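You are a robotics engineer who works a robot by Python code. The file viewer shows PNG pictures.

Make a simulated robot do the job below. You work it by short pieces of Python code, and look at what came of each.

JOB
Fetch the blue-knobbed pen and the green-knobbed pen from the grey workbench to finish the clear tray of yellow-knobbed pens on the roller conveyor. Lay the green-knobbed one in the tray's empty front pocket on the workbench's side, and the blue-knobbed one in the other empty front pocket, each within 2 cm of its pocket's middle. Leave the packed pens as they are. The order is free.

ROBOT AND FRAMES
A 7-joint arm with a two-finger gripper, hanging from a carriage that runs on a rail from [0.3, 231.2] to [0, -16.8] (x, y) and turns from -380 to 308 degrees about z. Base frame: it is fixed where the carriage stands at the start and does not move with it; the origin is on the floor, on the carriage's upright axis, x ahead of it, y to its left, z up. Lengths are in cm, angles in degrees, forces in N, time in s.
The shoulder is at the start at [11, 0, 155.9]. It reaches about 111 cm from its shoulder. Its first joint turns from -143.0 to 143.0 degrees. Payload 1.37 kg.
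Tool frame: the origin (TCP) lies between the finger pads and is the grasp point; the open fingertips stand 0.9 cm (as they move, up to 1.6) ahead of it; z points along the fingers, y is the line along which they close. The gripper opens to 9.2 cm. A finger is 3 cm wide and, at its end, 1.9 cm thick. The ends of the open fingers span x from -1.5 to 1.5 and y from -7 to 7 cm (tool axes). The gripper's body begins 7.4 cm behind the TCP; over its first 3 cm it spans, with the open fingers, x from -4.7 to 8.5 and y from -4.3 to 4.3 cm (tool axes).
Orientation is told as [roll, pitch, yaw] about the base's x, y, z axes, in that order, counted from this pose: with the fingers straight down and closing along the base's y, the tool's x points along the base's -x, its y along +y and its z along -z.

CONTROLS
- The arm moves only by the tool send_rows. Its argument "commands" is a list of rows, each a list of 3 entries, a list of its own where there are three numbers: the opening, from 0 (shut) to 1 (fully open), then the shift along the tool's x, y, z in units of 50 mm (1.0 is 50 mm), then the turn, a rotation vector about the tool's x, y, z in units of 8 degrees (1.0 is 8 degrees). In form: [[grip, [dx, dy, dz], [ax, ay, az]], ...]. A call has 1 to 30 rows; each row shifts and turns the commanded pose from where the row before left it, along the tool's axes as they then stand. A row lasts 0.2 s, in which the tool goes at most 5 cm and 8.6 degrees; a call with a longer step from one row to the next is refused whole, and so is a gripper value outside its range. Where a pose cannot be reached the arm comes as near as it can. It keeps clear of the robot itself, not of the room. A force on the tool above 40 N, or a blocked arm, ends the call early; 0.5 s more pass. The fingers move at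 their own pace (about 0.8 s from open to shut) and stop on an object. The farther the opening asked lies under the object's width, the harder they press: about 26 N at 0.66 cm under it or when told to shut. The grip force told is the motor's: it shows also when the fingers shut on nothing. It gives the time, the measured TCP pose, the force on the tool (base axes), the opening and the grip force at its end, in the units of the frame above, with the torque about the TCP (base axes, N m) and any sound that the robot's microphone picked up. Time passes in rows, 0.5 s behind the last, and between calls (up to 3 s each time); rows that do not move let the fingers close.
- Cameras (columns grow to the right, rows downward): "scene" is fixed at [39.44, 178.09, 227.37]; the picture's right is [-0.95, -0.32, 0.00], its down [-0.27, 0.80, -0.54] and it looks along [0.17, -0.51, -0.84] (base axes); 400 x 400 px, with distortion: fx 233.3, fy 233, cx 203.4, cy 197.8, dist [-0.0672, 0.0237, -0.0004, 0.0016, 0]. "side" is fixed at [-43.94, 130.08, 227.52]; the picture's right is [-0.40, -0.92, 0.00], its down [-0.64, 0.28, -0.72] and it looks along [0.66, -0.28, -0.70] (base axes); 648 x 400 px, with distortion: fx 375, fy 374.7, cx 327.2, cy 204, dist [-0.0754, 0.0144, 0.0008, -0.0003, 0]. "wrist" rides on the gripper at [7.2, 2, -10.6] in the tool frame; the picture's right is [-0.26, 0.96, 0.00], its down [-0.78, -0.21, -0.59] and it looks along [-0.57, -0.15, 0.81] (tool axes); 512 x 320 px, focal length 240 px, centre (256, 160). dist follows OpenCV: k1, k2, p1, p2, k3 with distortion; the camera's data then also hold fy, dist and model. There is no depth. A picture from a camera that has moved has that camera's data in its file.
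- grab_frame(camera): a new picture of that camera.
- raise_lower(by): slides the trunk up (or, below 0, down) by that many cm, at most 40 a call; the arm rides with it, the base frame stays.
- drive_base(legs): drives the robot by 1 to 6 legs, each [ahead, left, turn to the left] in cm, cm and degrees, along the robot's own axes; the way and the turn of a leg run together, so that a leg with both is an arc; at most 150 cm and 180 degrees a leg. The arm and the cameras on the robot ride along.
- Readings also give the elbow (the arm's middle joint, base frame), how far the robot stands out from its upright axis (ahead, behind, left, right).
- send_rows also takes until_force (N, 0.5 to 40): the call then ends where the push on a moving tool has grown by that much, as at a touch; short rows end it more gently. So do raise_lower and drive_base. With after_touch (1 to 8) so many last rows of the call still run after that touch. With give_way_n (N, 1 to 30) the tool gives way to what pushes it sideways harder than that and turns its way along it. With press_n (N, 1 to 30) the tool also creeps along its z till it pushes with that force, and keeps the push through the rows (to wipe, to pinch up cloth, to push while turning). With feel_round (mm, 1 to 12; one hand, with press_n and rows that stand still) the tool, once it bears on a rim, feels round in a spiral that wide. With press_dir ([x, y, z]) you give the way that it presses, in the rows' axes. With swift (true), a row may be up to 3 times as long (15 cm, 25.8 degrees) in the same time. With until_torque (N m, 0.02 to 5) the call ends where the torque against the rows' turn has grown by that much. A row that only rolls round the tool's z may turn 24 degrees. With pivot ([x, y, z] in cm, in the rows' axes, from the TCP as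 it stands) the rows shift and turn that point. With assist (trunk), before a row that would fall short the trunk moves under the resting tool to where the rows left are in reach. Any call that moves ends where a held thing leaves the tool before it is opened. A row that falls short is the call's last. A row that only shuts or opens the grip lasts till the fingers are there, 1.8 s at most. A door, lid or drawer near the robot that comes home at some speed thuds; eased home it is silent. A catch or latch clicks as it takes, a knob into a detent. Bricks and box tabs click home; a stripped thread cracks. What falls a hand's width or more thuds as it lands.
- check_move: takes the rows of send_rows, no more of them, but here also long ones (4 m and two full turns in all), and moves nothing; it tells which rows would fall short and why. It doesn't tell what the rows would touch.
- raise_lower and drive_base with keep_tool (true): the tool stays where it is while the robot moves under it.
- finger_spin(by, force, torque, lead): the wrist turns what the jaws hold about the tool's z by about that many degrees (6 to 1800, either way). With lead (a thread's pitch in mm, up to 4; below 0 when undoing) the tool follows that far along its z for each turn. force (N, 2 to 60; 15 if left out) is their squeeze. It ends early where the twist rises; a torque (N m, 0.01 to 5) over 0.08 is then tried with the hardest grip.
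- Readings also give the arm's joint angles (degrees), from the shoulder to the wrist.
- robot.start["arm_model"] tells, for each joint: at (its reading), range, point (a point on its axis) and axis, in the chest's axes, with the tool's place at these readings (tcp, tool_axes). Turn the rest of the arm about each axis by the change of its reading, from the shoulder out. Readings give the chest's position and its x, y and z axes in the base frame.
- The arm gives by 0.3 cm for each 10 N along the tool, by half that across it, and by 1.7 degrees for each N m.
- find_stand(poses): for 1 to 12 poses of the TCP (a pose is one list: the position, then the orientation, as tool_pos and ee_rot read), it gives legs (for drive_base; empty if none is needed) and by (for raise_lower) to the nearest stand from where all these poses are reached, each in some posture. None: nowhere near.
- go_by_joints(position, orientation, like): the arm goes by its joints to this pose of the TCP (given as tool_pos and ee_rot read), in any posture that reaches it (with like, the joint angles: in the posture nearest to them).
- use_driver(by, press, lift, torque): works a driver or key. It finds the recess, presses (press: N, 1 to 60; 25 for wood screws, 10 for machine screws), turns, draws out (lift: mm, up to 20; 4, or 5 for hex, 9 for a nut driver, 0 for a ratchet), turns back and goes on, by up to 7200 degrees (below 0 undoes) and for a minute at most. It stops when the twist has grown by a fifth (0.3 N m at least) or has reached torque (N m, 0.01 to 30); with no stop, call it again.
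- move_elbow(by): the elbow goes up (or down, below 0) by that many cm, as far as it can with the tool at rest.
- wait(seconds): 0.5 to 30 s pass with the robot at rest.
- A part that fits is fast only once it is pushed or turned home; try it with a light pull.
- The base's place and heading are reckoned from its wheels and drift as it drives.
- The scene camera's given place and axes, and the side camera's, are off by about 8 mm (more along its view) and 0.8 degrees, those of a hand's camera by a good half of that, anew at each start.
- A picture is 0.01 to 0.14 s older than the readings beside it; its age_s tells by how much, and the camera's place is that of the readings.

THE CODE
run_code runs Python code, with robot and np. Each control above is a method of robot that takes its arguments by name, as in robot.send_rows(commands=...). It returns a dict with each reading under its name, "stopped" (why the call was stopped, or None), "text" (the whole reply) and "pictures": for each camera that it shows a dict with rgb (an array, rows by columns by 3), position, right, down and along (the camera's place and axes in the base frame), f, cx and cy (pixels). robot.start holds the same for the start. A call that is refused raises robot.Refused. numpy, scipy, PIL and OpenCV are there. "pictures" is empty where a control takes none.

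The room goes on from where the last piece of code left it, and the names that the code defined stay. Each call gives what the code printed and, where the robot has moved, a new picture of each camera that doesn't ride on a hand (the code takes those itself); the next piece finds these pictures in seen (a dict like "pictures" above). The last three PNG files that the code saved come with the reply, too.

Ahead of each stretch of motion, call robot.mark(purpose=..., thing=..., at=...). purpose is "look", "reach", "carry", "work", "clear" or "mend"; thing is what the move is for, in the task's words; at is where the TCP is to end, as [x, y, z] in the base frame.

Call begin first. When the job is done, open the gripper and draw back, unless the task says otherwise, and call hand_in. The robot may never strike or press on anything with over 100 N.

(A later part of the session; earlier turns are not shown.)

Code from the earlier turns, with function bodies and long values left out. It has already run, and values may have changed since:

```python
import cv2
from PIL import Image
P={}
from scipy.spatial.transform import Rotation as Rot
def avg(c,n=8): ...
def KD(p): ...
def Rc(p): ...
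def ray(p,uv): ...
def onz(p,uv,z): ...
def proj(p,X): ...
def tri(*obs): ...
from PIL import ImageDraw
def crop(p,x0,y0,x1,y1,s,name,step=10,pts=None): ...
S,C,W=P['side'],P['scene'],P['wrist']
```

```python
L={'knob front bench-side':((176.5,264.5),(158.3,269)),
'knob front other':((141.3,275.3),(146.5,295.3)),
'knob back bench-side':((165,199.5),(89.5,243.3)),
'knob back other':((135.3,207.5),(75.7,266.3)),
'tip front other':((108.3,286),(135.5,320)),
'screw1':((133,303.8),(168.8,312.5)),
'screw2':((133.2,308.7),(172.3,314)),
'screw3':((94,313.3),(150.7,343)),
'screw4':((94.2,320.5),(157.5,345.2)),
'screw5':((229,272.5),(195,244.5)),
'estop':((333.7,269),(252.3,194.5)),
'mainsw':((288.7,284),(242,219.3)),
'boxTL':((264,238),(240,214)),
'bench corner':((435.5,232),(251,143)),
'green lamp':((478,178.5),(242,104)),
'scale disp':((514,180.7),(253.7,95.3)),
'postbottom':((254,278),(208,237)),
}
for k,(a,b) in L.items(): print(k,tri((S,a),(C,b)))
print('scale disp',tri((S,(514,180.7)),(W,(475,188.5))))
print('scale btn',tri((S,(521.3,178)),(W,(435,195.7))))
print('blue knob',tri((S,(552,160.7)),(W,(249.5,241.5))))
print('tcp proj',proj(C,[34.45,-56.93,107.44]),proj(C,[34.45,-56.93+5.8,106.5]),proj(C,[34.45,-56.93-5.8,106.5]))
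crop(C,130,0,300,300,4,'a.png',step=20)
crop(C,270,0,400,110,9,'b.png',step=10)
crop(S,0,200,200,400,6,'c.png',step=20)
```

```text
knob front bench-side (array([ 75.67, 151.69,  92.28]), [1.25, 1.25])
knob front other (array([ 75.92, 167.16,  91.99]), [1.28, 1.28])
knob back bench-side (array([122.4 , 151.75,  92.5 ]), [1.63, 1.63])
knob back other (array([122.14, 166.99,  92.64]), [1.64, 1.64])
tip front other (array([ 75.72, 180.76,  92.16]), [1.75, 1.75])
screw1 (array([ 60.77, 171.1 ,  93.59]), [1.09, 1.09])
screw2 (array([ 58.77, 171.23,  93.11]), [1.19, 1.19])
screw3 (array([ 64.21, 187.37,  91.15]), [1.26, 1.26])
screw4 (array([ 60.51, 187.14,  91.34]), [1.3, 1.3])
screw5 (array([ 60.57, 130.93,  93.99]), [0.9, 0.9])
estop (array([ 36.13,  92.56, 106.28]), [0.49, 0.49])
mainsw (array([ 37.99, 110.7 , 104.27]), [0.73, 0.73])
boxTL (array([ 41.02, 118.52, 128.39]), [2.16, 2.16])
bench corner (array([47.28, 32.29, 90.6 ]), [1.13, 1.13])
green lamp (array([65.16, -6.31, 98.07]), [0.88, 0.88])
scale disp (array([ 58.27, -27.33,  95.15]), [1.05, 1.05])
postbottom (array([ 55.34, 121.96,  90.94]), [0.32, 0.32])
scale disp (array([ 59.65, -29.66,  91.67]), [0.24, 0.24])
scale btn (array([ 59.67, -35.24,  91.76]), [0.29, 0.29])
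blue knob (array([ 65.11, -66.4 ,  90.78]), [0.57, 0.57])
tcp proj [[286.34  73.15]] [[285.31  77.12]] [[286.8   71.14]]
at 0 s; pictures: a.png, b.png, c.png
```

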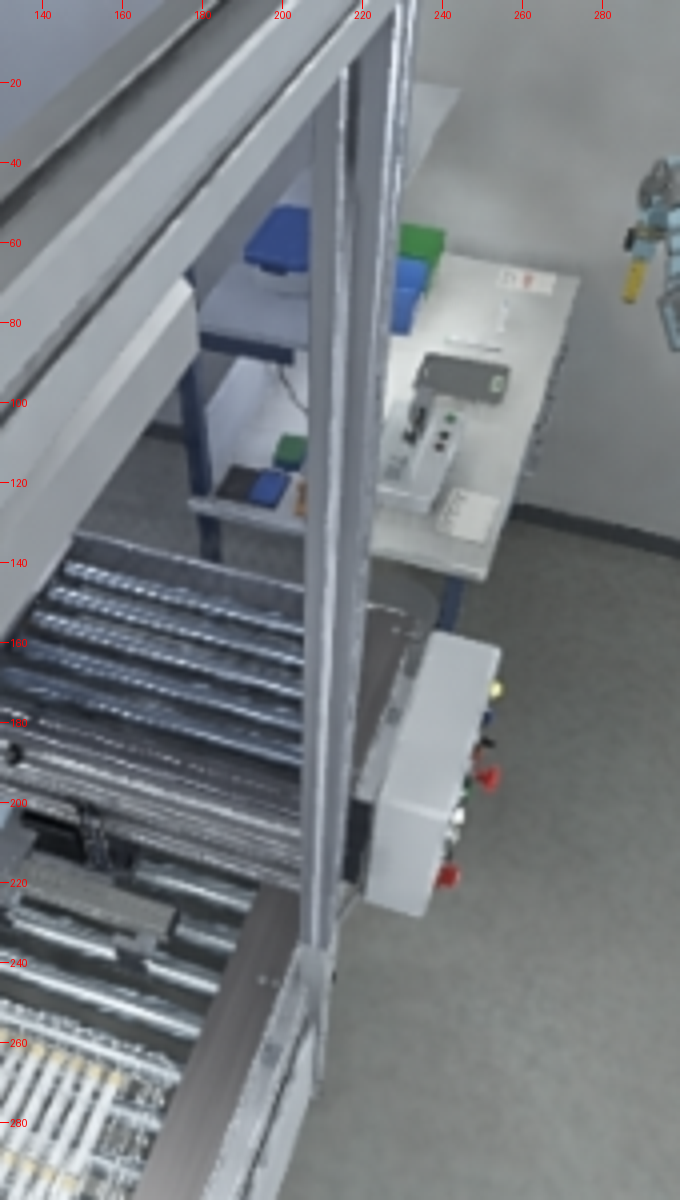

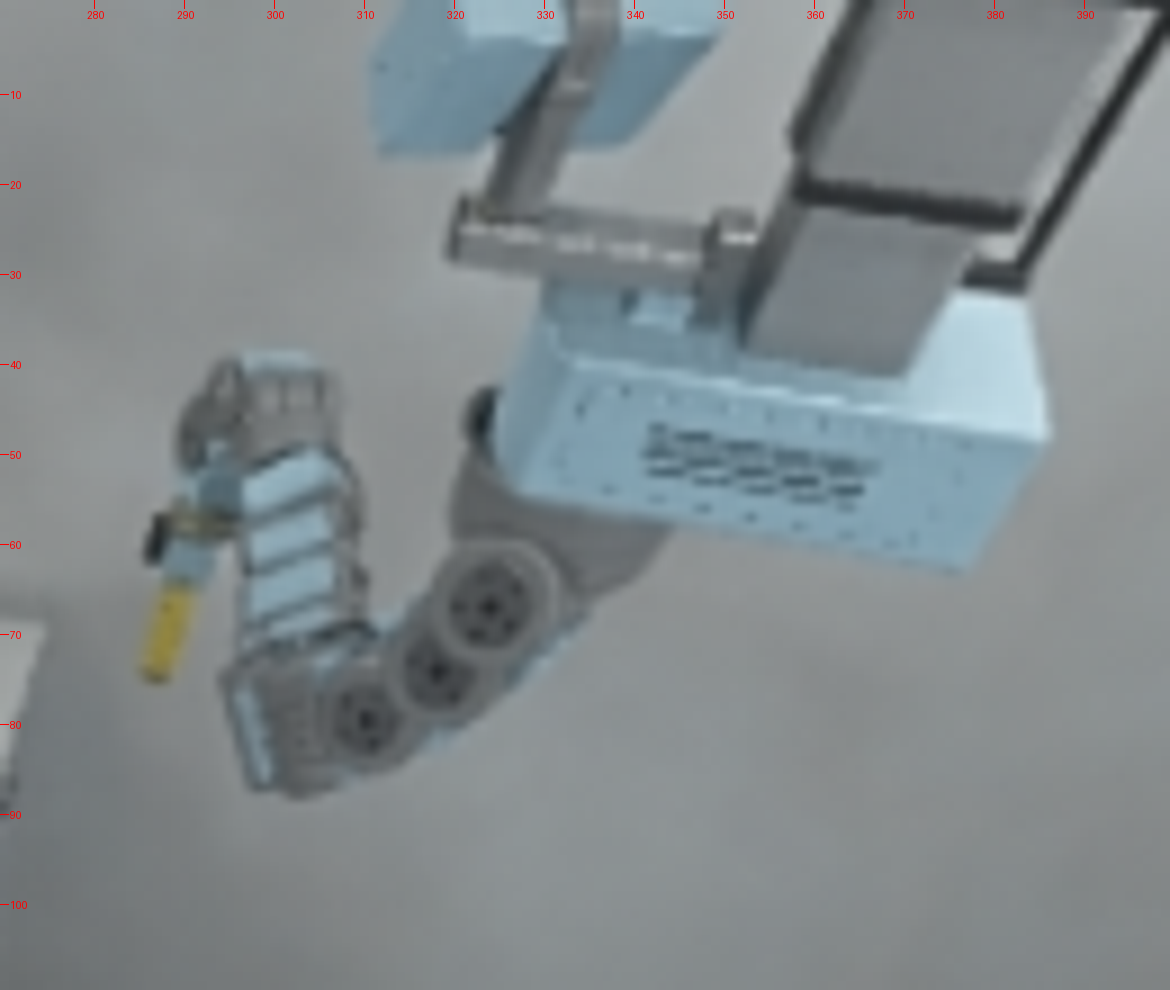

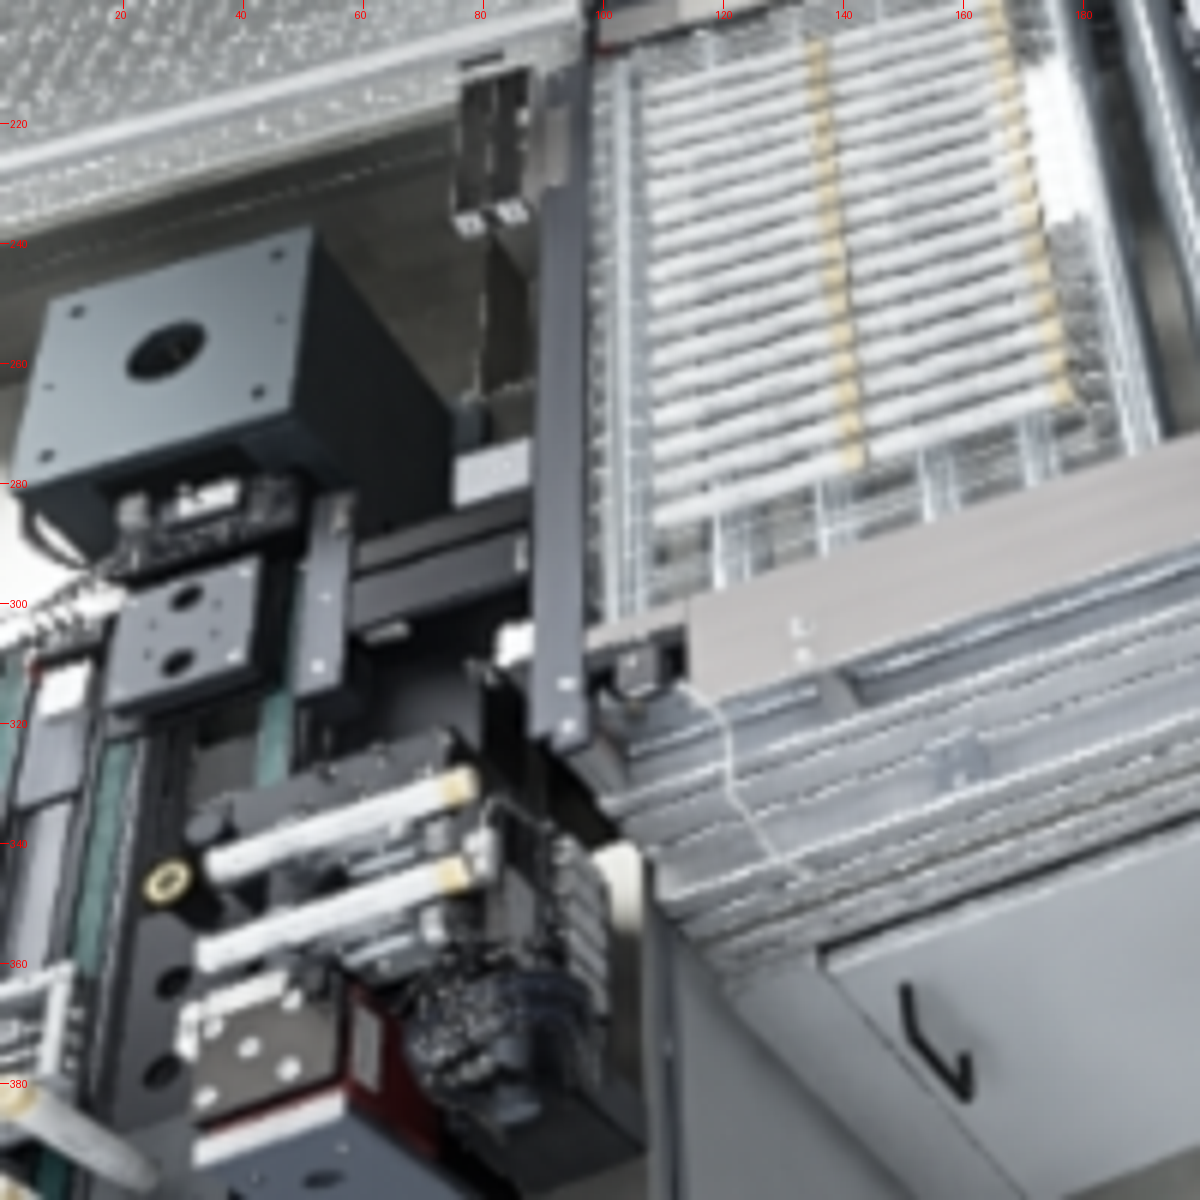

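```python
from scipy.spatial.transform import Slerp
from scipy.interpolate import CubicSpline, PchipInterpolator
R0=np.diag([-1.,1,-1])
def Rof(e): return Rot.from_euler('xyz',e,degrees=True).as_matrix()@R0
st=dict(robot.start)
def upd(r,show=True):
    global st
    if 'tool_pos' in r: st=r
    if show: print(r['text'])
    return r
def path_rows(wps,grip,vmax=3.5,wmax=7,p0=None,e0=None,g0=None,blend=6,nmin=2):
    # wps: [(pos,euler)], corners rounded, eased speed
    p0=np.array(st['tool_pos'] if p0 is None else p0,float); e0=st['ee_rot'] if e0 is None else e0
    Ps=[p0]+[np.array(w[0],float) for w in wps]; Es=[np.array(e0,float)]+[np.array(w[1],float) for w in wps]
    Q=[np.r_[p,e] for p,e in zip(Ps,Es)]
    pts=[Q[0]]
    for i in range(1,len(Q)-1):
        la=np.linalg.norm(Ps[i]-Ps[i-1]);lb=np.linalg.norm(Ps[i+1]-Ps[i])
        a=Q[i]+(Q[i-1]-Q[i])*min(.5,blend/la); b=Q[i]+(Q[i+1]-Q[i])*min(.5,blend/lb)
        pts+=list(np.linspace(pts[-1],a,30)[1:])
        pts+=[(1-t)**2*a+2*t*(1-t)*Q[i]+t*t*b for t in np.linspace(0,1,30)[1:]]
    pts+=list(np.linspace(pts[-1],Q[-1],30)[1:]); pts=np.array(pts)
    d=np.diff(pts,axis=0); c=np.maximum(np.linalg.norm(d[:,:3],axis=1)/vmax,np.linalg.norm(d[:,3:],axis=1)/wmax)+1e-9
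    s=np.r_[0,np.cumsum(c)]
    n=nmin
    while True:
        w=np.minimum(1,np.minimum(np.arange(1,n+1),np.arange(n,0,-1))/3.)
        if w.sum()>=s[-1]: break
        n+=1
    ss=np.cumsum(w)/w.sum()*s[-1]
    q=np.array([np.interp(ss,s,pts[:,k]) for k in range(6)]).T
    rows=[];p=p0;R=Rof(e0)
    for i,qq in enumerate(q):
        Rn=Rof(qq[3:]); g=grip if g0 is None else g0+(grip-g0)*min(1,(i+1)/max(1,n*0.6))
        rows.append([float(g),(R.T@(qq[:3]-p)/5).tolist(),(Rot.from_matrix(R.T@Rn).as_rotvec(degrees=True)/8).tolist()])
        p=qq[:3];R=Rn
    return rows
AM=robot.start['arm_model']
def fk(q):
    T=np.eye(4);pts=[]
    for i in range(7):
        a=np.array(AM['axis'][i]);p=np.array(AM['point'][i])
        pts.append((T@np.r_[p,1])[:3])
        R=Rot.from_rotvec(a*np.radians(q[i]-AM['at'][i])).as_matrix()
        M=np.eye(4);M[:3,:3]=R;M[:3,3]=p-R@p;T=T@M
    return (T@np.r_[AM['tcp'],1])[:3],T[:3,:3]@np.array(AM['tool_axes']).T,np.array(pts)
print(fk(np.zeros(7)))
for k,uv in {'gk':(513.7,158.5),'gt':(531.7,171.7),'bk':(552,160.7),'bt':(536.5,167.3)}.items(): print(k,onz(S,uv,91))
for k,uv in {'gk':(241.5,84),'gt':(254.7,86),'bk':(256,75.3),'bt':(254.5,82.3)}.items(): print(k,onz(C,uv,91))
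print(onz(W,(246,242),91),onz(W,(323,223.7),91))
rows=path_rows([([70,-47.5,103],[0,0,0])],0.5)
print(len(rows),robot.check_move(commands=rows)['text'])
rows=path_rows([([70,-47.5,103],[0,0,0]),([71,-47.5,91.5],[0,0,0])],0.5)
print(len(rows),robot.check_move(commands=rows))
print(robot.find_stand(poses=[[71,-47.5,91.5,0,0,0],[71,-47.5,103,0,0,0],[65,-59,91.5,0,0,-90]]))
print(robot.find_stand(poses=[[72.6,158,93,0,0,-90],[72.6,174,93,0,0,-90],[72.6,158,108,0,0,-90]]))
```

```text
(array([ 14.38,  -3.92, -90.41]), array([[-1., -0., -0.],
       [-0.,  1.,  0.],
       [ 0.,  0., -1.]]), array([[ 11.  ,   0.  ,   8.5 ],
       [ 16.98,  -0.  , -12.07],
       [ 16.98,  -3.92, -24.48],
       [ 25.39,  -3.92, -49.59],
       [ 25.39,  -3.92, -56.41],
       [ 14.38,  -3.92, -69.11],
       [ 14.37,  -3.92, -75.11]]))
gk [ 76.63 -45.81  91.  ]
gt [ 62.54 -46.65  91.  ]
bk [ 65.59 -66.91  91.  ]
bt [ 64.53 -52.62  91.  ]
gk [ 75.41 -51.27  91.  ]
gt [ 61.68 -52.23  91.  ]
bk [ 64.49 -73.14  91.  ]
bt [ 63.26 -59.    91.  ]
[ 63.87 -66.63  91.  ] [ 62.35 -52.34  91.  ]
13 would fall short: row 11, 12, 13 (row 11: the arm can't take that pose from this posture; short by 3.3 cm and 0.0 degrees; no clear posture reaches the last pose from here; it does with the tool turned by [0.0, -15.0, 0.0] degrees about the base axes; with assist the robot looks for a place from which the rows are in reach)
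16 {'stopped': None, 'text': "would fall short: row 11, 12, 13, 14, 15, 16 (row 11: the arm can't take that pose from this posture; short by 3.1 cm and 0.0 degrees; no clear posture reaches the last pose from here; it does with the tool turned by [0.0, -30.0, 0.0] degrees about the base axes; with assist the robot looks for a place from which the rows are in reach)", 'would fall short': "row 11, 12, 13, 14, 15, 16 (row 11: the arm can't take that pose from this posture; short by 3.1 cm and 0.0 degrees; no clear posture reaches the last pose from here; it does with the tool turned by [0.0, -30.0, 0.0] degrees about the base axes; with assist the robot looks for a place from which the rows are in reach)", 'pictures': {}}
{'stopped': None, 'text': 'legs: [[-0.02, -15.0, 0.0]]\nby: -30.0', 'legs': [[-0.02, -15.0, 0.0]], 'by': -30.0, 'pictures': {}}
{'stopped': None, 'text': 'legs: None\nby: None', 'legs': None, 'by': None, 'pictures': {}}
at 0 s; pictures: scene, side
```

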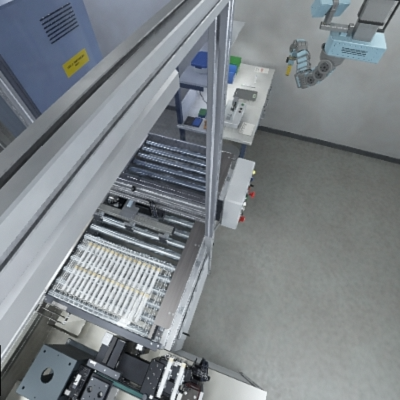

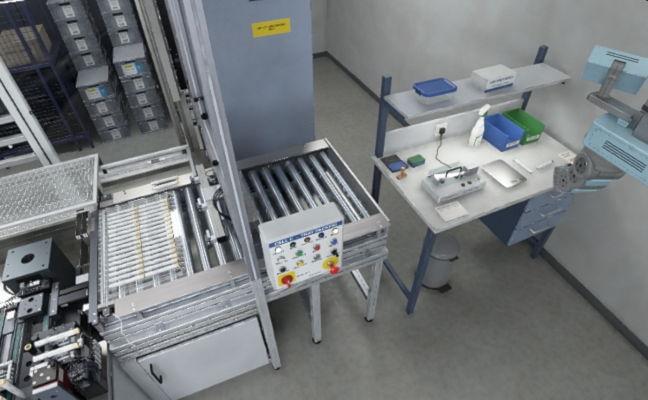

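```python
from scipy.optimize import least_squares
LO,HI=np.array(AM['range']).T
def tochest(p,base):  # base=(y,heading,chest z)
    Rb=Rot.from_euler('z',base[1],degrees=True).as_matrix(); return Rb.T@(np.array(p,float)-[0,base[0],base[2]]),Rb
def ik(p,e,base,q0,w=0.003):
    pc,Rb=tochest(p,base); Rt=Rb.T@Rof(e); sc=np.array([1,3,2,4,1,3,1])
    def f(q):
        a,R,_=fk(q); return np.r_[a-pc,Rot.from_matrix(Rt.T@R).as_rotvec(degrees=True)*.5,w*(q-q0)*sc]
    s=least_squares(f,np.clip(q0,LO+.01,HI-.01),bounds=(LO,HI))
    pts=fk(s.x)[2]@Rb.T+[0,base[0],base[2]]
    return s.x,np.linalg.norm(s.fun[:6]),pts
for dz in [-10,-15,-20,-25,-30,-35,-40,-45,-50,-55,-60]:
    out=''
    for r in [30,35,40,45,50,55,58,60,62,64,66,68]:
        best=min((ik([11+r,0,dz],[0,0,0],(0,0,0),np.array(q0,float)) for q0 in ([0,20,0,10,0,-30,0],[-30,20,30,10,40,-35,-30])),key=lambda t:t[1])
        out+=' %d:%4.1f'%(r,best[1])
    print(dz,out)
```

```text
-10  30:19.3 35:15.4 40:11.9 45: 8.9 50: 6.7 55: 4.5 58: 3.3 60: 2.6 62: 2.4 64: 3.0 66: 4.1 68: 5.3
-15  30:17.1 35:13.1 40: 9.2 45: 5.5 50: 2.9 55: 0.5 58: 0.0 60: 0.0 62: 0.0 64: 1.2 66: 2.4 68: 3.7
-20  30:15.4 35:11.4 40: 7.4 45: 3.3 50: 0.0 55: 0.0 58: 0.0 60: 0.0 62: 0.0 64: 0.0 66: 1.0 68: 2.3
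-25  30:13.0 35:10.7 40: 6.9 45: 3.0 50: 0.0 55: 0.0 58: 0.0 60: 0.0 62: 0.0 64: 0.0 66: 0.0 68: 1.4
-30  30: 9.2 35: 6.8 40: 4.6 45: 1.7 50: 0.0 55: 0.0 58: 0.0 60: 0.0 62: 0.0 64: 0.0 66: 0.0 68: 0.8
-35  30: 5.2 35: 2.9 40: 0.4 45: 0.0 50: 0.0 55: 0.0 58: 0.0 60: 0.0 62: 0.0 64: 0.0 66: 0.0 68: 0.6
-40  30: 1.4 35: 0.0 40: 0.0 45: 0.0 50: 0.0 55: 0.0 58: 0.0 60: 0.0 62: 0.0 64: 0.0 66: 0.0 68: 0.9
-45  30: 0.3 35: 0.0 40: 0.0 45: 0.0 50: 0.0 55: 0.0 58: 0.0 60: 0.0 62: 0.0 64: 0.0 66: 0.0 68: 1.5
-50  30: 1.0 35: 0.0 40: 0.0 45: 0.0 50: 0.0 55: 0.0 58: 0.0 60: 0.0 62: 0.0 64: 0.0 66: 0.8 68: 2.4
-55  30: 2.2 35: 0.0 40: 0.0 45: 0.0 50: 0.0 55: 0.0 58: 0.0 60: 0.0 62: 0.0 64: 0.6 66: 2.1 68: 3.7
-60  30: 2.0 35: 0.0 40: 0.0 45: 0.0 50: 0.0 55: 0.0 58: 0.0 60: 0.0 62: 0.7 64: 2.2 66: 3.7 68: 5.2
at 0 s; pictures: none, as the robot has not moved
```

```python
def arc(h0,th,D):
    k=np.sinc(np.radians(th/2)/np.pi); a=np.radians(h0+th/2)
    return [float(D*np.sin(a)/k),float(D*np.cos(a)/k),float(th)]
base=(-16.5,-20,147.5)
a=tochest([34.45,-56.93,107.44],base)[0]+[0,0,147.5]
b=tochest([67,-46.5,113],base)[0]+[0,0,147.5]
c=tochest([69,-46.5,92+14],base)[0]+[0,0,147.5]
print(a,b,c)
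rows=path_rows([(a,[0,0,20]),(b,[0,0,24]),(c,[0,0,24])],0.5,blend=.1,vmax=4)
print(len(rows),robot.check_move(commands=rows)['text'])
q=np.array(AM['at'])
for p,e in [(a,[0,0,20]),(b,[0,0,24]),(c,[0,0,24])]:
    q,er,pts=ik(p,e,(0,0,147.5),q);print(q,er);print(pts)
print(arc(0,-20,-16.5))
crop(W,100,80,430,290,4,'a.png',step=20)
```

```text
[ 46.2  -26.21 107.44] [ 73.22  -5.28 113.  ] [ 75.1   -4.59 106.  ]
21 would fall short: row 1, 2, 3, 4, 5, 6, 7, 8, 9, 10, 20, 21 (row 1: joint 3, 6 at its end (1 is at the shoulder); short by 0.6 cm and 0.0 degrees; another posture of the arm reaches the last pose; with assist the robot looks for a place from which the rows are in reach)
[-15.29  35.96  36.   -11.81 -22.18 -16.88 -61.36] 0.009112827578824546
[[ 11.     0.   156.  ]
 [ 16.77   1.57 135.43]
 [ 29.19   0.91 139.23]
 [ 40.12 -20.86 149.63]
 [ 44.08 -24.34 145.3 ]
 [ 46.21 -26.22 128.74]
 [ 46.2  -26.22 122.74]]
[-22.77  30.62  16.95  -0.09  -1.03 -30.38 -35.14] 0.005702931704474125
[[ 11.     0.   156.  ]
 [ 16.52   2.31 135.43]
 [ 29.46   3.5  135.83]
 [ 53.84  -1.46 144.91]
 [ 60.53  -2.78 145.05]
 [ 73.21  -5.27 134.3 ]
 [ 73.21  -5.28 128.3 ]]
[-18.49  26.56  13.84   2.88   4.78 -30.78 -32.61] 0.001598821995351776
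[[ 11.     0.   156.  ]
 [ 16.67   1.89 135.43]
 [ 29.49   2.05 133.2 ]
 [ 55.37  -1.6  137.5 ]
 [ 62.1   -2.62 137.78]
 [ 75.09  -4.59 127.3 ]
 [ 75.09  -4.59 121.3 ]]
[2.8797932657906435, -16.33211919253599, -20.0]
at 0 s; pictures: scene, side, a.png
```

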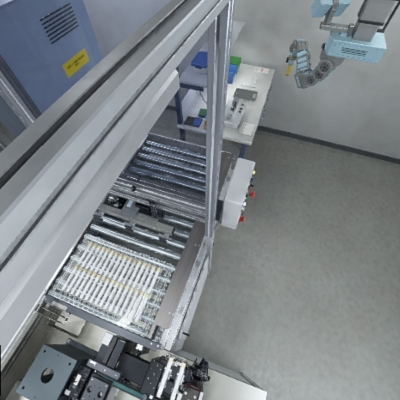

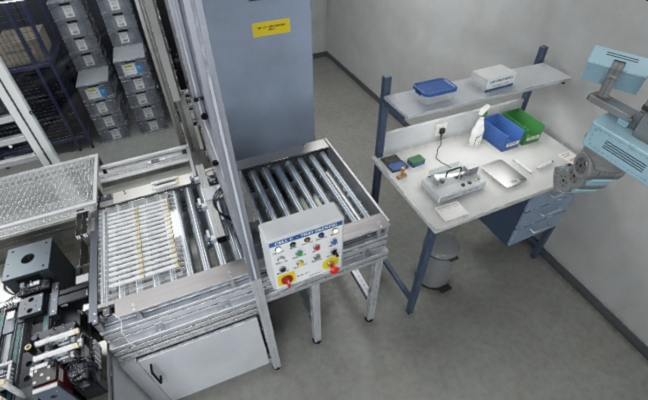

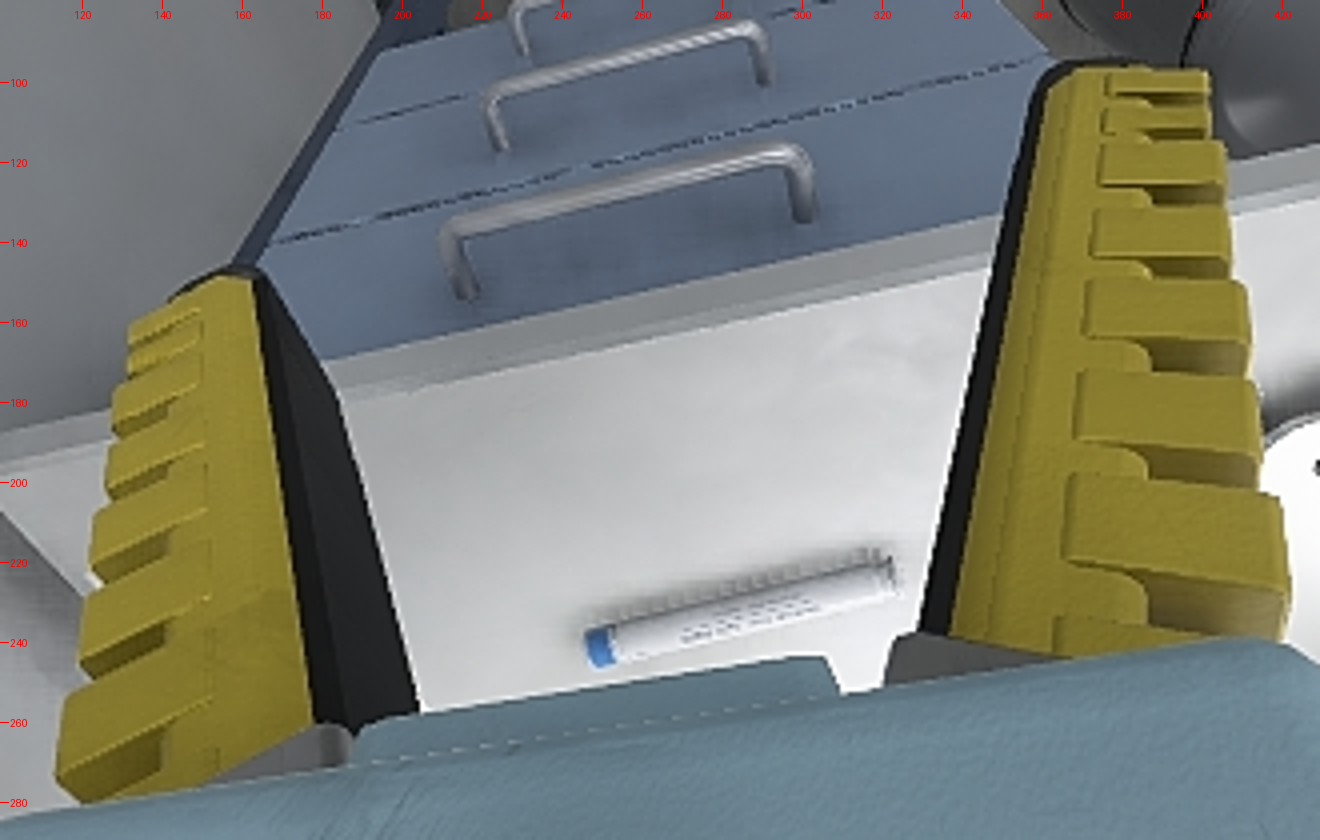

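```python
print('shelf corner',tri((S,(571,78)),(C,(244.5,22))))
print('bench far corner',onz(W,(94,200),90), 'wall foot',onz(W,(166,5),0),onz(W,(197,78),0))
print('bin front',onz(S,(501,151),90),'scale',onz(S,(499,159),92),onz(S,(526,179),92))
QN=np.array([25,28,0,0,0,-28,-25.])
for p,b in [([66,-30,118.5],(0,0,147.5)),([69,-46.5,92],(-16.5,0,130)),([70.5,-47.5,92],(-16.5,0,130))]:
    q,er,pts=ik(p,[0,0,4],b,QN);print(q,er);print(pts)
q1=ik([66,-30,118.5],[0,0,4],(0,0,147.5),QN)[0]
for t in np.linspace(0,1,9):
    a,R,pts=fk(np.array(AM['at'])*(1-t)+q1*t);print(a+[0,0,147.5],Rot.from_matrix(R@R0).as_euler('xyz',degrees=True))
```

```text
shelf corner (array([ 85.32, -80.41, 135.3 ]), [1.34, 1.34])
bench far corner [ 47.83 -87.92  90.  ] wall foot [ 23.84 -92.46   0.  ] [ 54.93 -92.04   0.  ]
bin front [ 86.7  -45.13  90.  ] scale [ 78.89 -35.62  92.  ] [ 58.08 -37.17  92.  ]
[ 25.43  32.57  -0.28  -0.49   0.08 -31.91 -28.87] 0.00034051557391724153
[[ 11.     0.   156.  ]
 [ 16.4   -2.57 135.43]
 [ 25.82 -11.39 137.09]
 [ 47.38 -21.37 148.8 ]
 [ 53.54 -24.22 149.49]
 [ 66.   -30.   139.8 ]
 [ 65.99 -30.   133.8 ]]
[ 21.54  27.65   1.7    3.64   0.42 -32.49 -28.85] 0.002412412958134841
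[[ 11.   -16.5  138.5 ]
 [ 16.56 -18.7  117.93]
 [ 26.58 -26.86 116.4 ]
 [ 50.13 -37.76 121.67]
 [ 56.27 -40.6  122.56]
 [ 69.   -46.5  113.3 ]
 [ 68.99 -46.5  107.3 ]]
[ 16.71  24.72   5.66   9.58   3.33 -37.56 -30.33] 0.04410429232360362
[[ 11.   -16.5  138.5 ]
 [ 16.73 -18.22 117.93]
 [ 27.03 -25.4  114.54]
 [ 50.5  -37.6  115.92]
 [ 56.14 -40.39 118.55]
 [ 70.45 -47.47 113.3 ]
 [ 70.45 -47.48 107.3 ]]
[ 34.47 -56.83 107.56] [0.   0.06 0.06]
[ 40.01 -55.09 106.15] [ 3.81 -3.23 -3.43]
[ 45.65 -52.54 105.7 ] [ 7.39 -4.91 -5.69]
[ 51.04 -49.31 106.21] [10.11 -5.34 -6.58]
[ 55.86 -45.55 107.6 ] [11.52 -4.89 -6.13]
[ 59.85 -41.49 109.71] [11.31 -3.91 -4.54]
[ 62.87 -37.39 112.35] [ 9.33 -2.66 -2.1 ]
[ 64.89 -33.49 115.32] [ 5.55 -1.32  0.85]
[ 66.  -30.  118.5] [-0. -0.  4.]
at 0 s; pictures: none, as the robot has not moved
```

```python
robot.mark(purpose='reach',thing='green-knobbed pen',at=[69,-46.5,92])
r=upd(robot.go_by_joints(position=[66,-30,118.5],orientation=[0,0,4],like=q1.tolist()))
W1=robot.grab_frame(camera='wrist')['pictures']['wrist']
if not r['stopped']:
    r=upd(robot.drive_base(legs=[[0,-16.5,0]]))
    W2=avg('wrist',4)
    crop(W2,0,0,512,320,3,'b.png',step=20)
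crop(W1,0,0,512,320,3,'a.png',step=20)
```

```text
clock: 3.2
tool_pos: [66.07, -29.98, 118.41]
ee_rot: [0.1, 0.1, 4.0]
contact_force: [-0.4, 0.0, -0.3]
torque: [0.0, -0.03, 0.02]
finger_gap: 9.2
finger_force: 0.1
joint angles: [-24.6, 27.8, 36.3, 7.5, 7.3, -39.3, -48.4]
elbow: [50.13, -14.13, 140.49]
trunk travel left (down, up): [-39.1, 19.0]
robot x, y, heading: [-0.08, 0.14, 0.2]
stands out: [72.9, 14.0, 13.9, 37.1]
chest position: [-0.01, 0.03, 147.52]
chest axes: [[1.0, 0.0, 0.0], [0.0, 1.0, 0.0001], [0.0, -0.0001, 1.0]]
clock: 4.8
tool_pos: [66.05, -46.42, 118.62]
ee_rot: [0.2, 0.1, 4.0]
contact_force: [-0.6, 0.7, -0.6]
torque: [0.02, -0.02, -0.01]
finger_gap: 9.2
finger_force: 0.0
joint angles: [-24.6, 27.8, 36.2, 7.5, 7.4, -39.3, -48.4]
elbow: [49.78, -30.84, 140.66]
trunk travel left (down, up): [-39.1, 19.0]
robot x, y, heading: [0.14, -16.67, -0.0]
stands out: [72.9, 14.0, 13.8, 37.1]
chest position: [-0.01, -16.31, 147.39]
chest axes: [[1.0, -0.0015, 0.0], [0.0015, 1.0, 0.0], [0.0, 0.0, 1.0]]
at 5 s; pictures: scene, side, b.png, a.png
```

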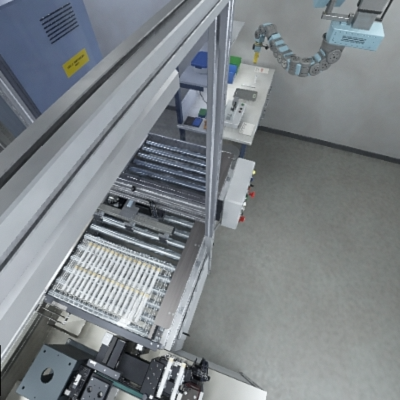

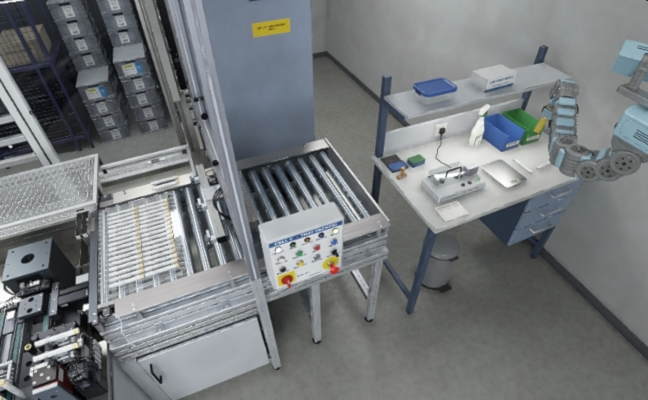

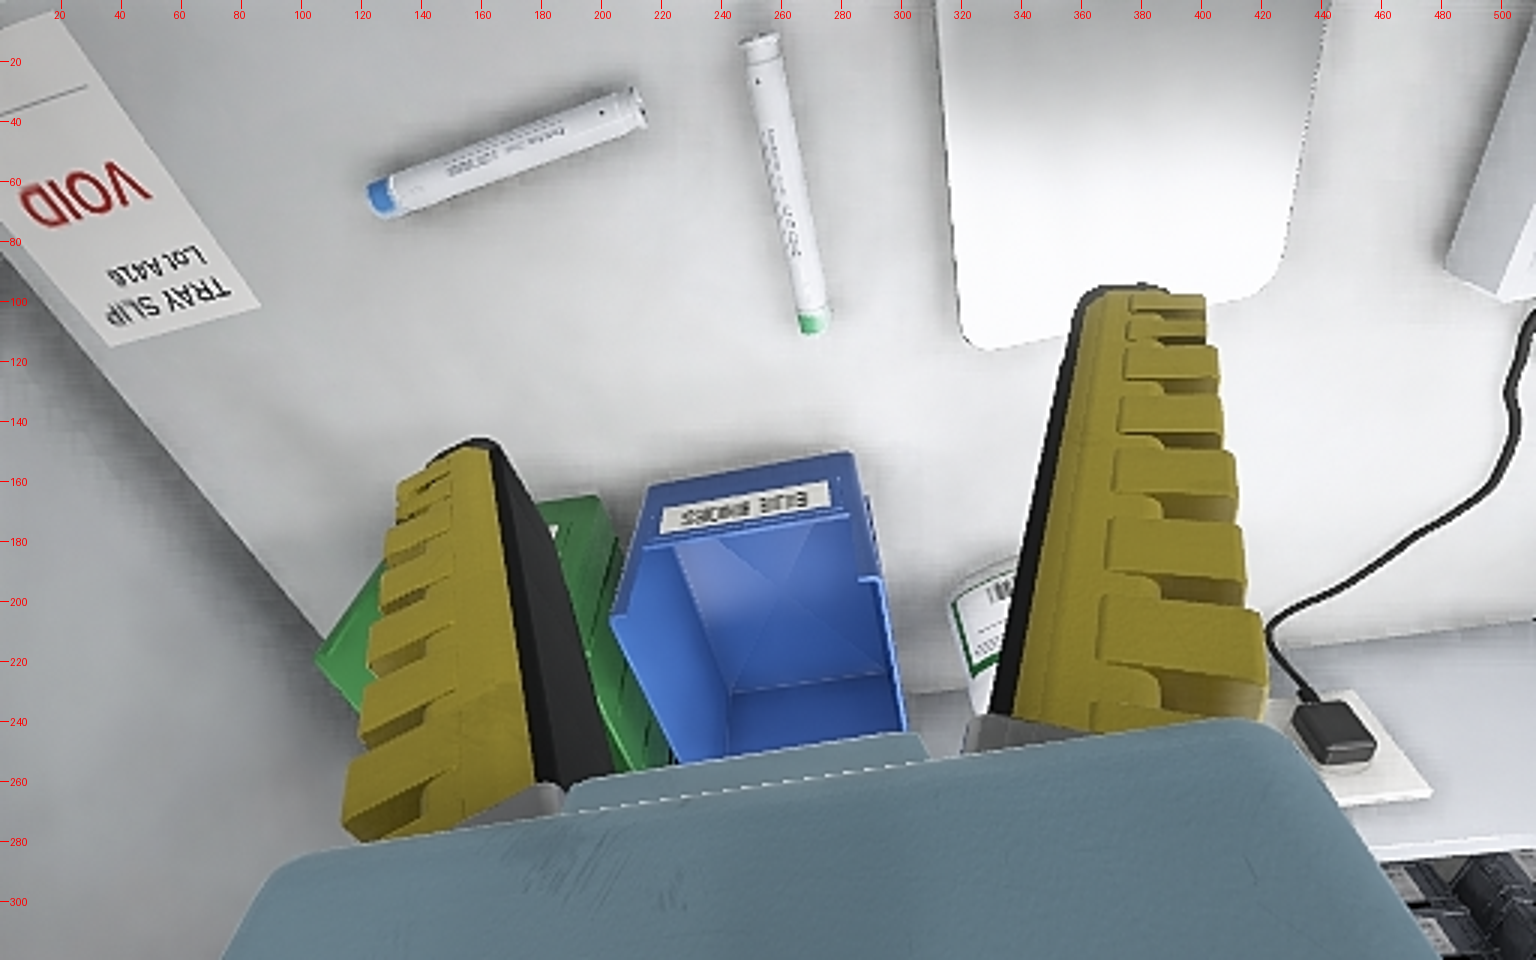

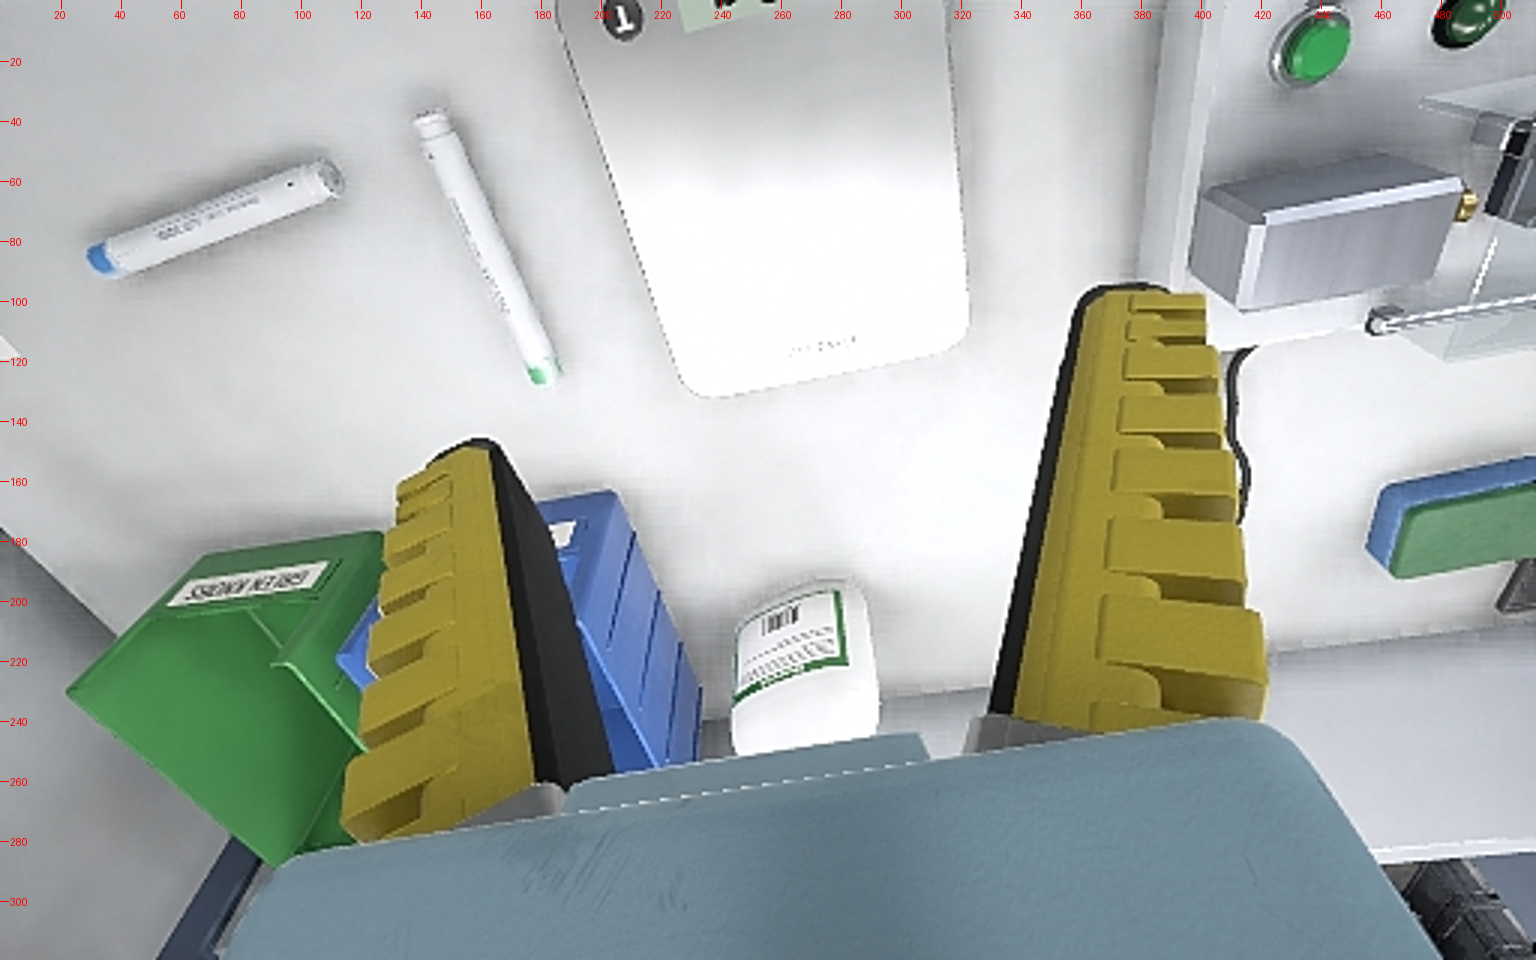

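```python
q=np.array(st['joint angles']);a,R,pts=fk(q);print(a+st['chest position']);print(pts+st['chest position'])
print('blue dot',tri((W1,(96,61)),(W2,(199.7,37.3))))
print('green dot',tri((W1,(143,51.7)),(W2,(252,27))))
print('green knob',tri((W1,(179.5,125)),(W2,(270,107.5))))
print('green tip',tri((W1,(142.5,37.5)),(W2,(252.3,12))))
print('blue knob',tri((W1,(32.5,85.5)),(W2,(126,65.3))),tri((W1,(32.5,85.5)),(W2,(126,65.3)),(W,(249.5,241.5))))
print('blue tip',tri((W1,(110,59)),(W2,(213,35))),tri((W1,(110,59)),(W2,(213,35)),(W,(323,223.7))))
for by in [12,17.5,22,27]:
    rows=path_rows([([69,-46.5,91.5+by],[0,0,4])],1)
    print(by,robot.check_move(commands=rows)['text'])
crop(W2,110,0,300,125,7,'a.png')
```

```text
[ 63.06 -46.01 119.45]
[[ 10.99 -16.31 155.89]
 [ 16.43 -13.82 135.32]
 [ 29.26 -12.25 133.89]
 [ 46.96 -30.48 141.38]
 [ 51.28 -34.69 144.56]
 [ 63.02 -46.1  140.74]
 [ 63.02 -46.08 134.74]]
blue dot (array([ 63.08, -54.01,  90.93]), [0.04, 0.04])
green dot (array([ 63.25, -46.39,  91.  ]), [0.05, 0.05])
green knob (array([ 75.83, -45.85,  90.63]), [0.02, 0.02])
green tip (array([ 61.56, -46.01,  90.03]), [0.06, 0.06])
blue knob (array([ 64.57, -66.45,  90.65]), [0.08, 0.08]) (array([ 64.53, -66.31,  90.68]), [0.1, 0.16, 0.21])
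blue tip (array([ 63.27, -52.18,  90.28]), [0.01, 0.01]) (array([ 63.29, -52.22,  90.25]), [0.02, 0.03, 0.06])
12 every row is in reach
17.5 every row is in reach
22 every row is in reach
27 every row is in reach
at 5 s; pictures: scene, side, a.png
```

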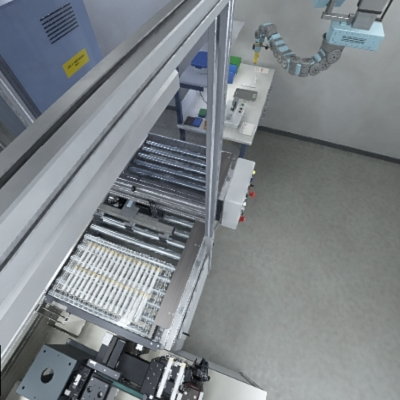

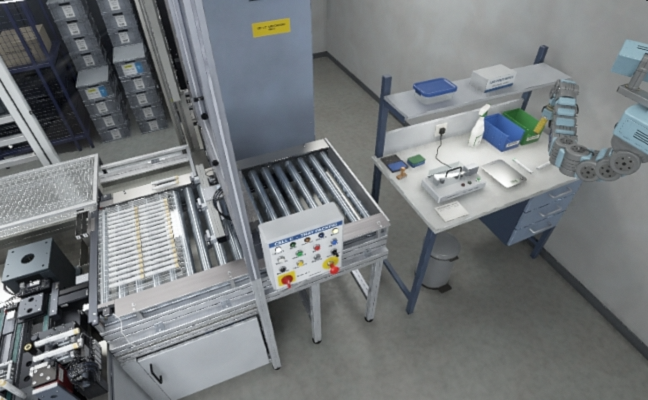

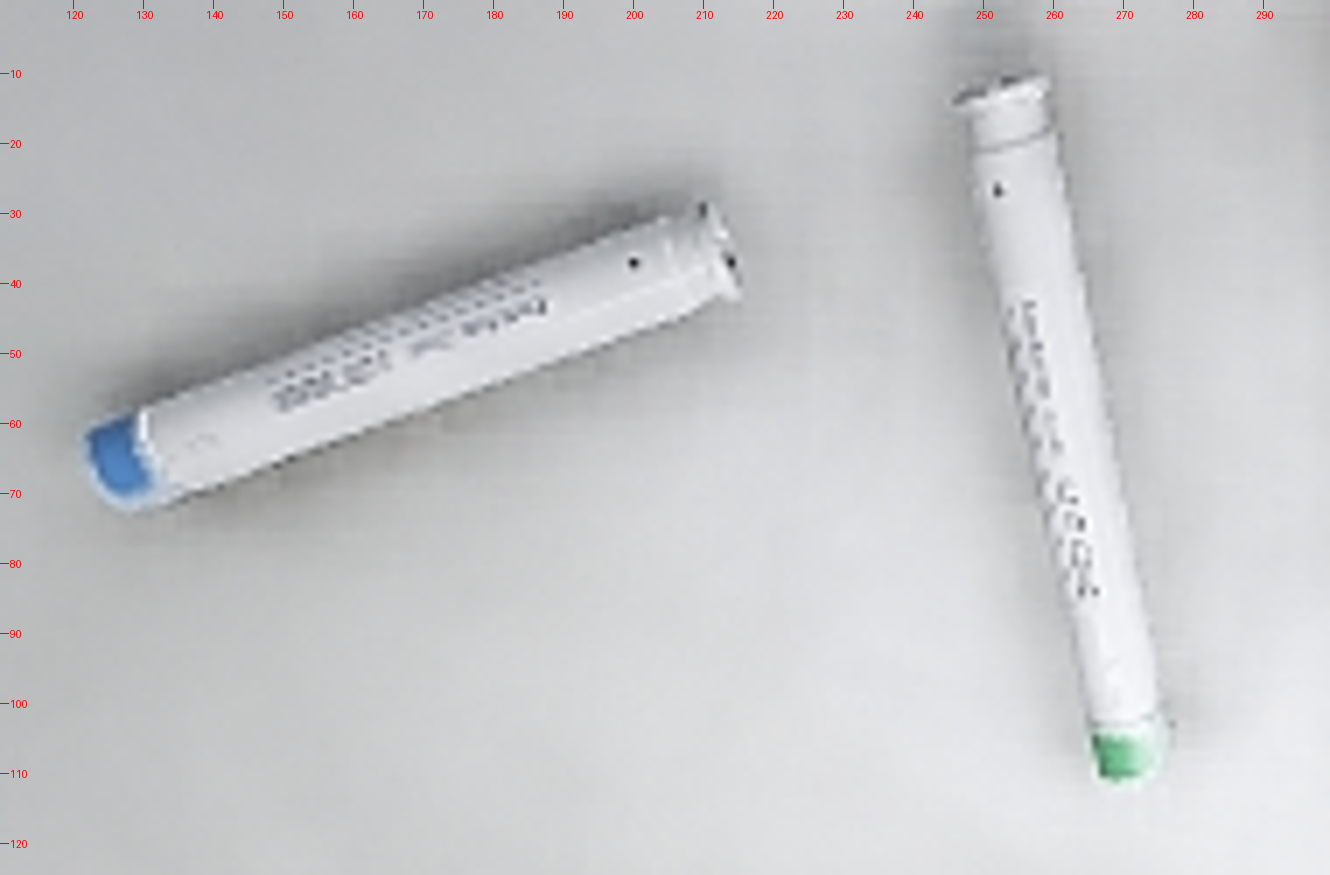

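```python
def equiv(p,e,base):
    # pose that has, from the present stand, the same place to the chest as (p,e) has from base
    pc,_=tochest(p,base); A=np.array(st['chest axes']); h=np.degrees(np.arctan2(A[0][1],A[0][0]))
    return Rot.from_euler('z',h,degrees=True).apply(pc)+st['chest position'],[e[0],e[1],e[2]-base[1]+h]
for cz in [130,126]:
  for h in [0,-15,-28]:
    b=(-16.4,h,cz)
    rows=path_rows([equiv([63.9,-57,101],[0,0,-85],b),equiv([63.9,-59.5,91],[0,0,-85],b)],1,blend=.1)
    print(cz,h,len(rows),robot.check_move(commands=rows)['text'])
  b=(175,-13,cz)
  rows=path_rows([equiv([72.6,161,105],[0,0,-90],b),equiv([72.6,158,93],[0,0,-90],b)],1,blend=.1)
  print(cz,'tray',len(rows),robot.check_move(commands=rows)['text'])
```

```text
130 0 18 every row is in reach
130 -15 16 every row is in reach
130 -28 14 would fall short: row 1, 2, 3, 4, 5, 6, 7, 8, 9, 10 (row 1: joint 3, 6 at its end (1 is at the shoulder); short by 0.4 cm and 1.0 degrees; another posture of the arm reaches the last pose; with assist the robot looks for a place from which the rows are in reach)
130 tray 18 would fall short: row 1, 2, 3, 4, 5, 6, 7, 8, 9, 10, 11, 12, 13, 14 (row 1: joint 3, 6 at its end (1 is at the shoulder); short by 0.6 cm and 2.0 degrees; another posture of the arm reaches the last pose; with assist the robot looks for a place from which the rows are in reach)
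126 0 18 every row is in reach
126 -15 16 every row is in reach
126 -28 14 would fall short: row 2, 3, 4, 5, 6, 7, 8, 9, 10 (row 2: joint 3, 6 at its end (1 is at the shoulder); short by 0.9 cm and 2.0 degrees; another posture of the arm reaches the last pose; with assist the robot looks for a place from which the rows are in reach)
126 tray 18 would fall short: row 1, 2, 3, 4, 5, 6, 7, 8, 9, 10, 11, 12, 13, 14 (row 1: joint 3, 6 at its end (1 is at the shoulder); short by 0.6 cm and 2.0 degrees; another posture of the arm reaches the last pose; with assist the robot looks for a place from which the rows are in reach)
at 5 s; pictures: scene, side
```

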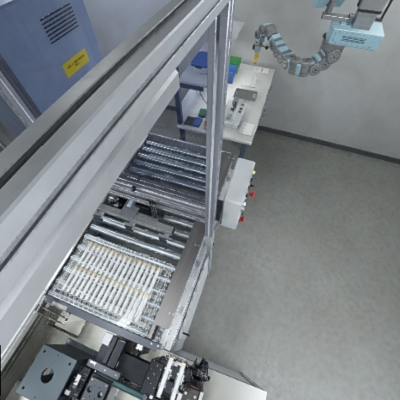

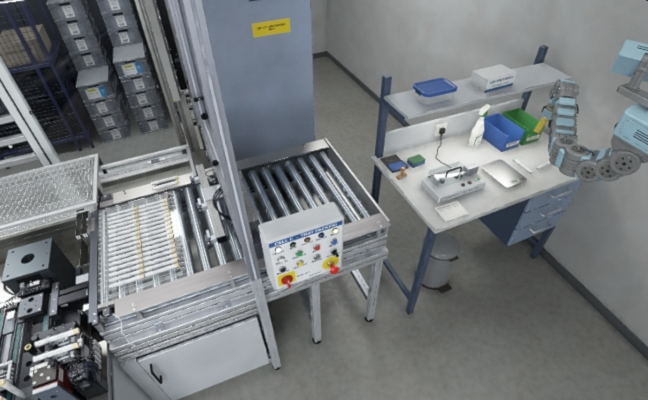

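```python
r=upd(robot.raise_lower(by=-17.5))
W3=avg('wrist',4)
crop(W3,0,0,512,320,3,'a.png',step=20)
for wp in ([([68.9,-45.9,91.5],[0,0,1]),([68.9,-45.9,100],[0,0,1]),([52,-46,104],[0,0,-60])],
           [([68.9,-45.9,91.5],[0,0,1]),([71,-48,100],[0,0,1]),([52,-46,104],[0,0,-60])]):
    rows=path_rows(wp,1,blend=.1); print(len(rows),robot.check_move(commands=rows)['text'])
```

```text
clock: 7.5
tool_pos: [65.99, -46.48, 101.1]
ee_rot: [0.1, 0.0, 4.0]
contact_force: [0.0, 0.1, 0.0]
torque: [0.03, 0.0, 0.02]
finger_gap: 9.2
finger_force: 0.0
joint angles: [-24.5, 27.8, 36.2, 7.6, 7.3, -39.4, -48.4]
elbow: [50.05, -30.78, 122.84]
trunk travel left (down, up): [-21.6, 36.5]
robot x, y, heading: [0.14, -16.72, -0.0]
stands out: [72.9, 14.0, 13.8, 37.1]
chest position: [-0.07, -16.5, 129.78]
chest axes: [[1.0, -0.0015, 0.0], [0.0015, 1.0, 0.0], [0.0, 0.0, 1.0]]
16 would fall short: row 8, 9, 10, 11, 12, 13, 14, 15 (row 8: joint 3, 6 at its end (1 is at the shoulder); short by 0.9 cm and 3.0 degrees; the last pose is in reach with the trunk moved by 20.0 cm; with assist the robot looks for a place from which the rows are in reach)
17 would fall short: row 10, 11, 12, 13, 14, 15, 16, 17 (row 10: joint 3, 6 at its end (1 is at the shoulder); short by 1.3 cm and 4.0 degrees; the last pose is in reach with the trunk moved by 20.0 cm; with assist the robot looks for a place from which the rows are in reach)
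at 8 s; pictures: scene, side, a.png
```

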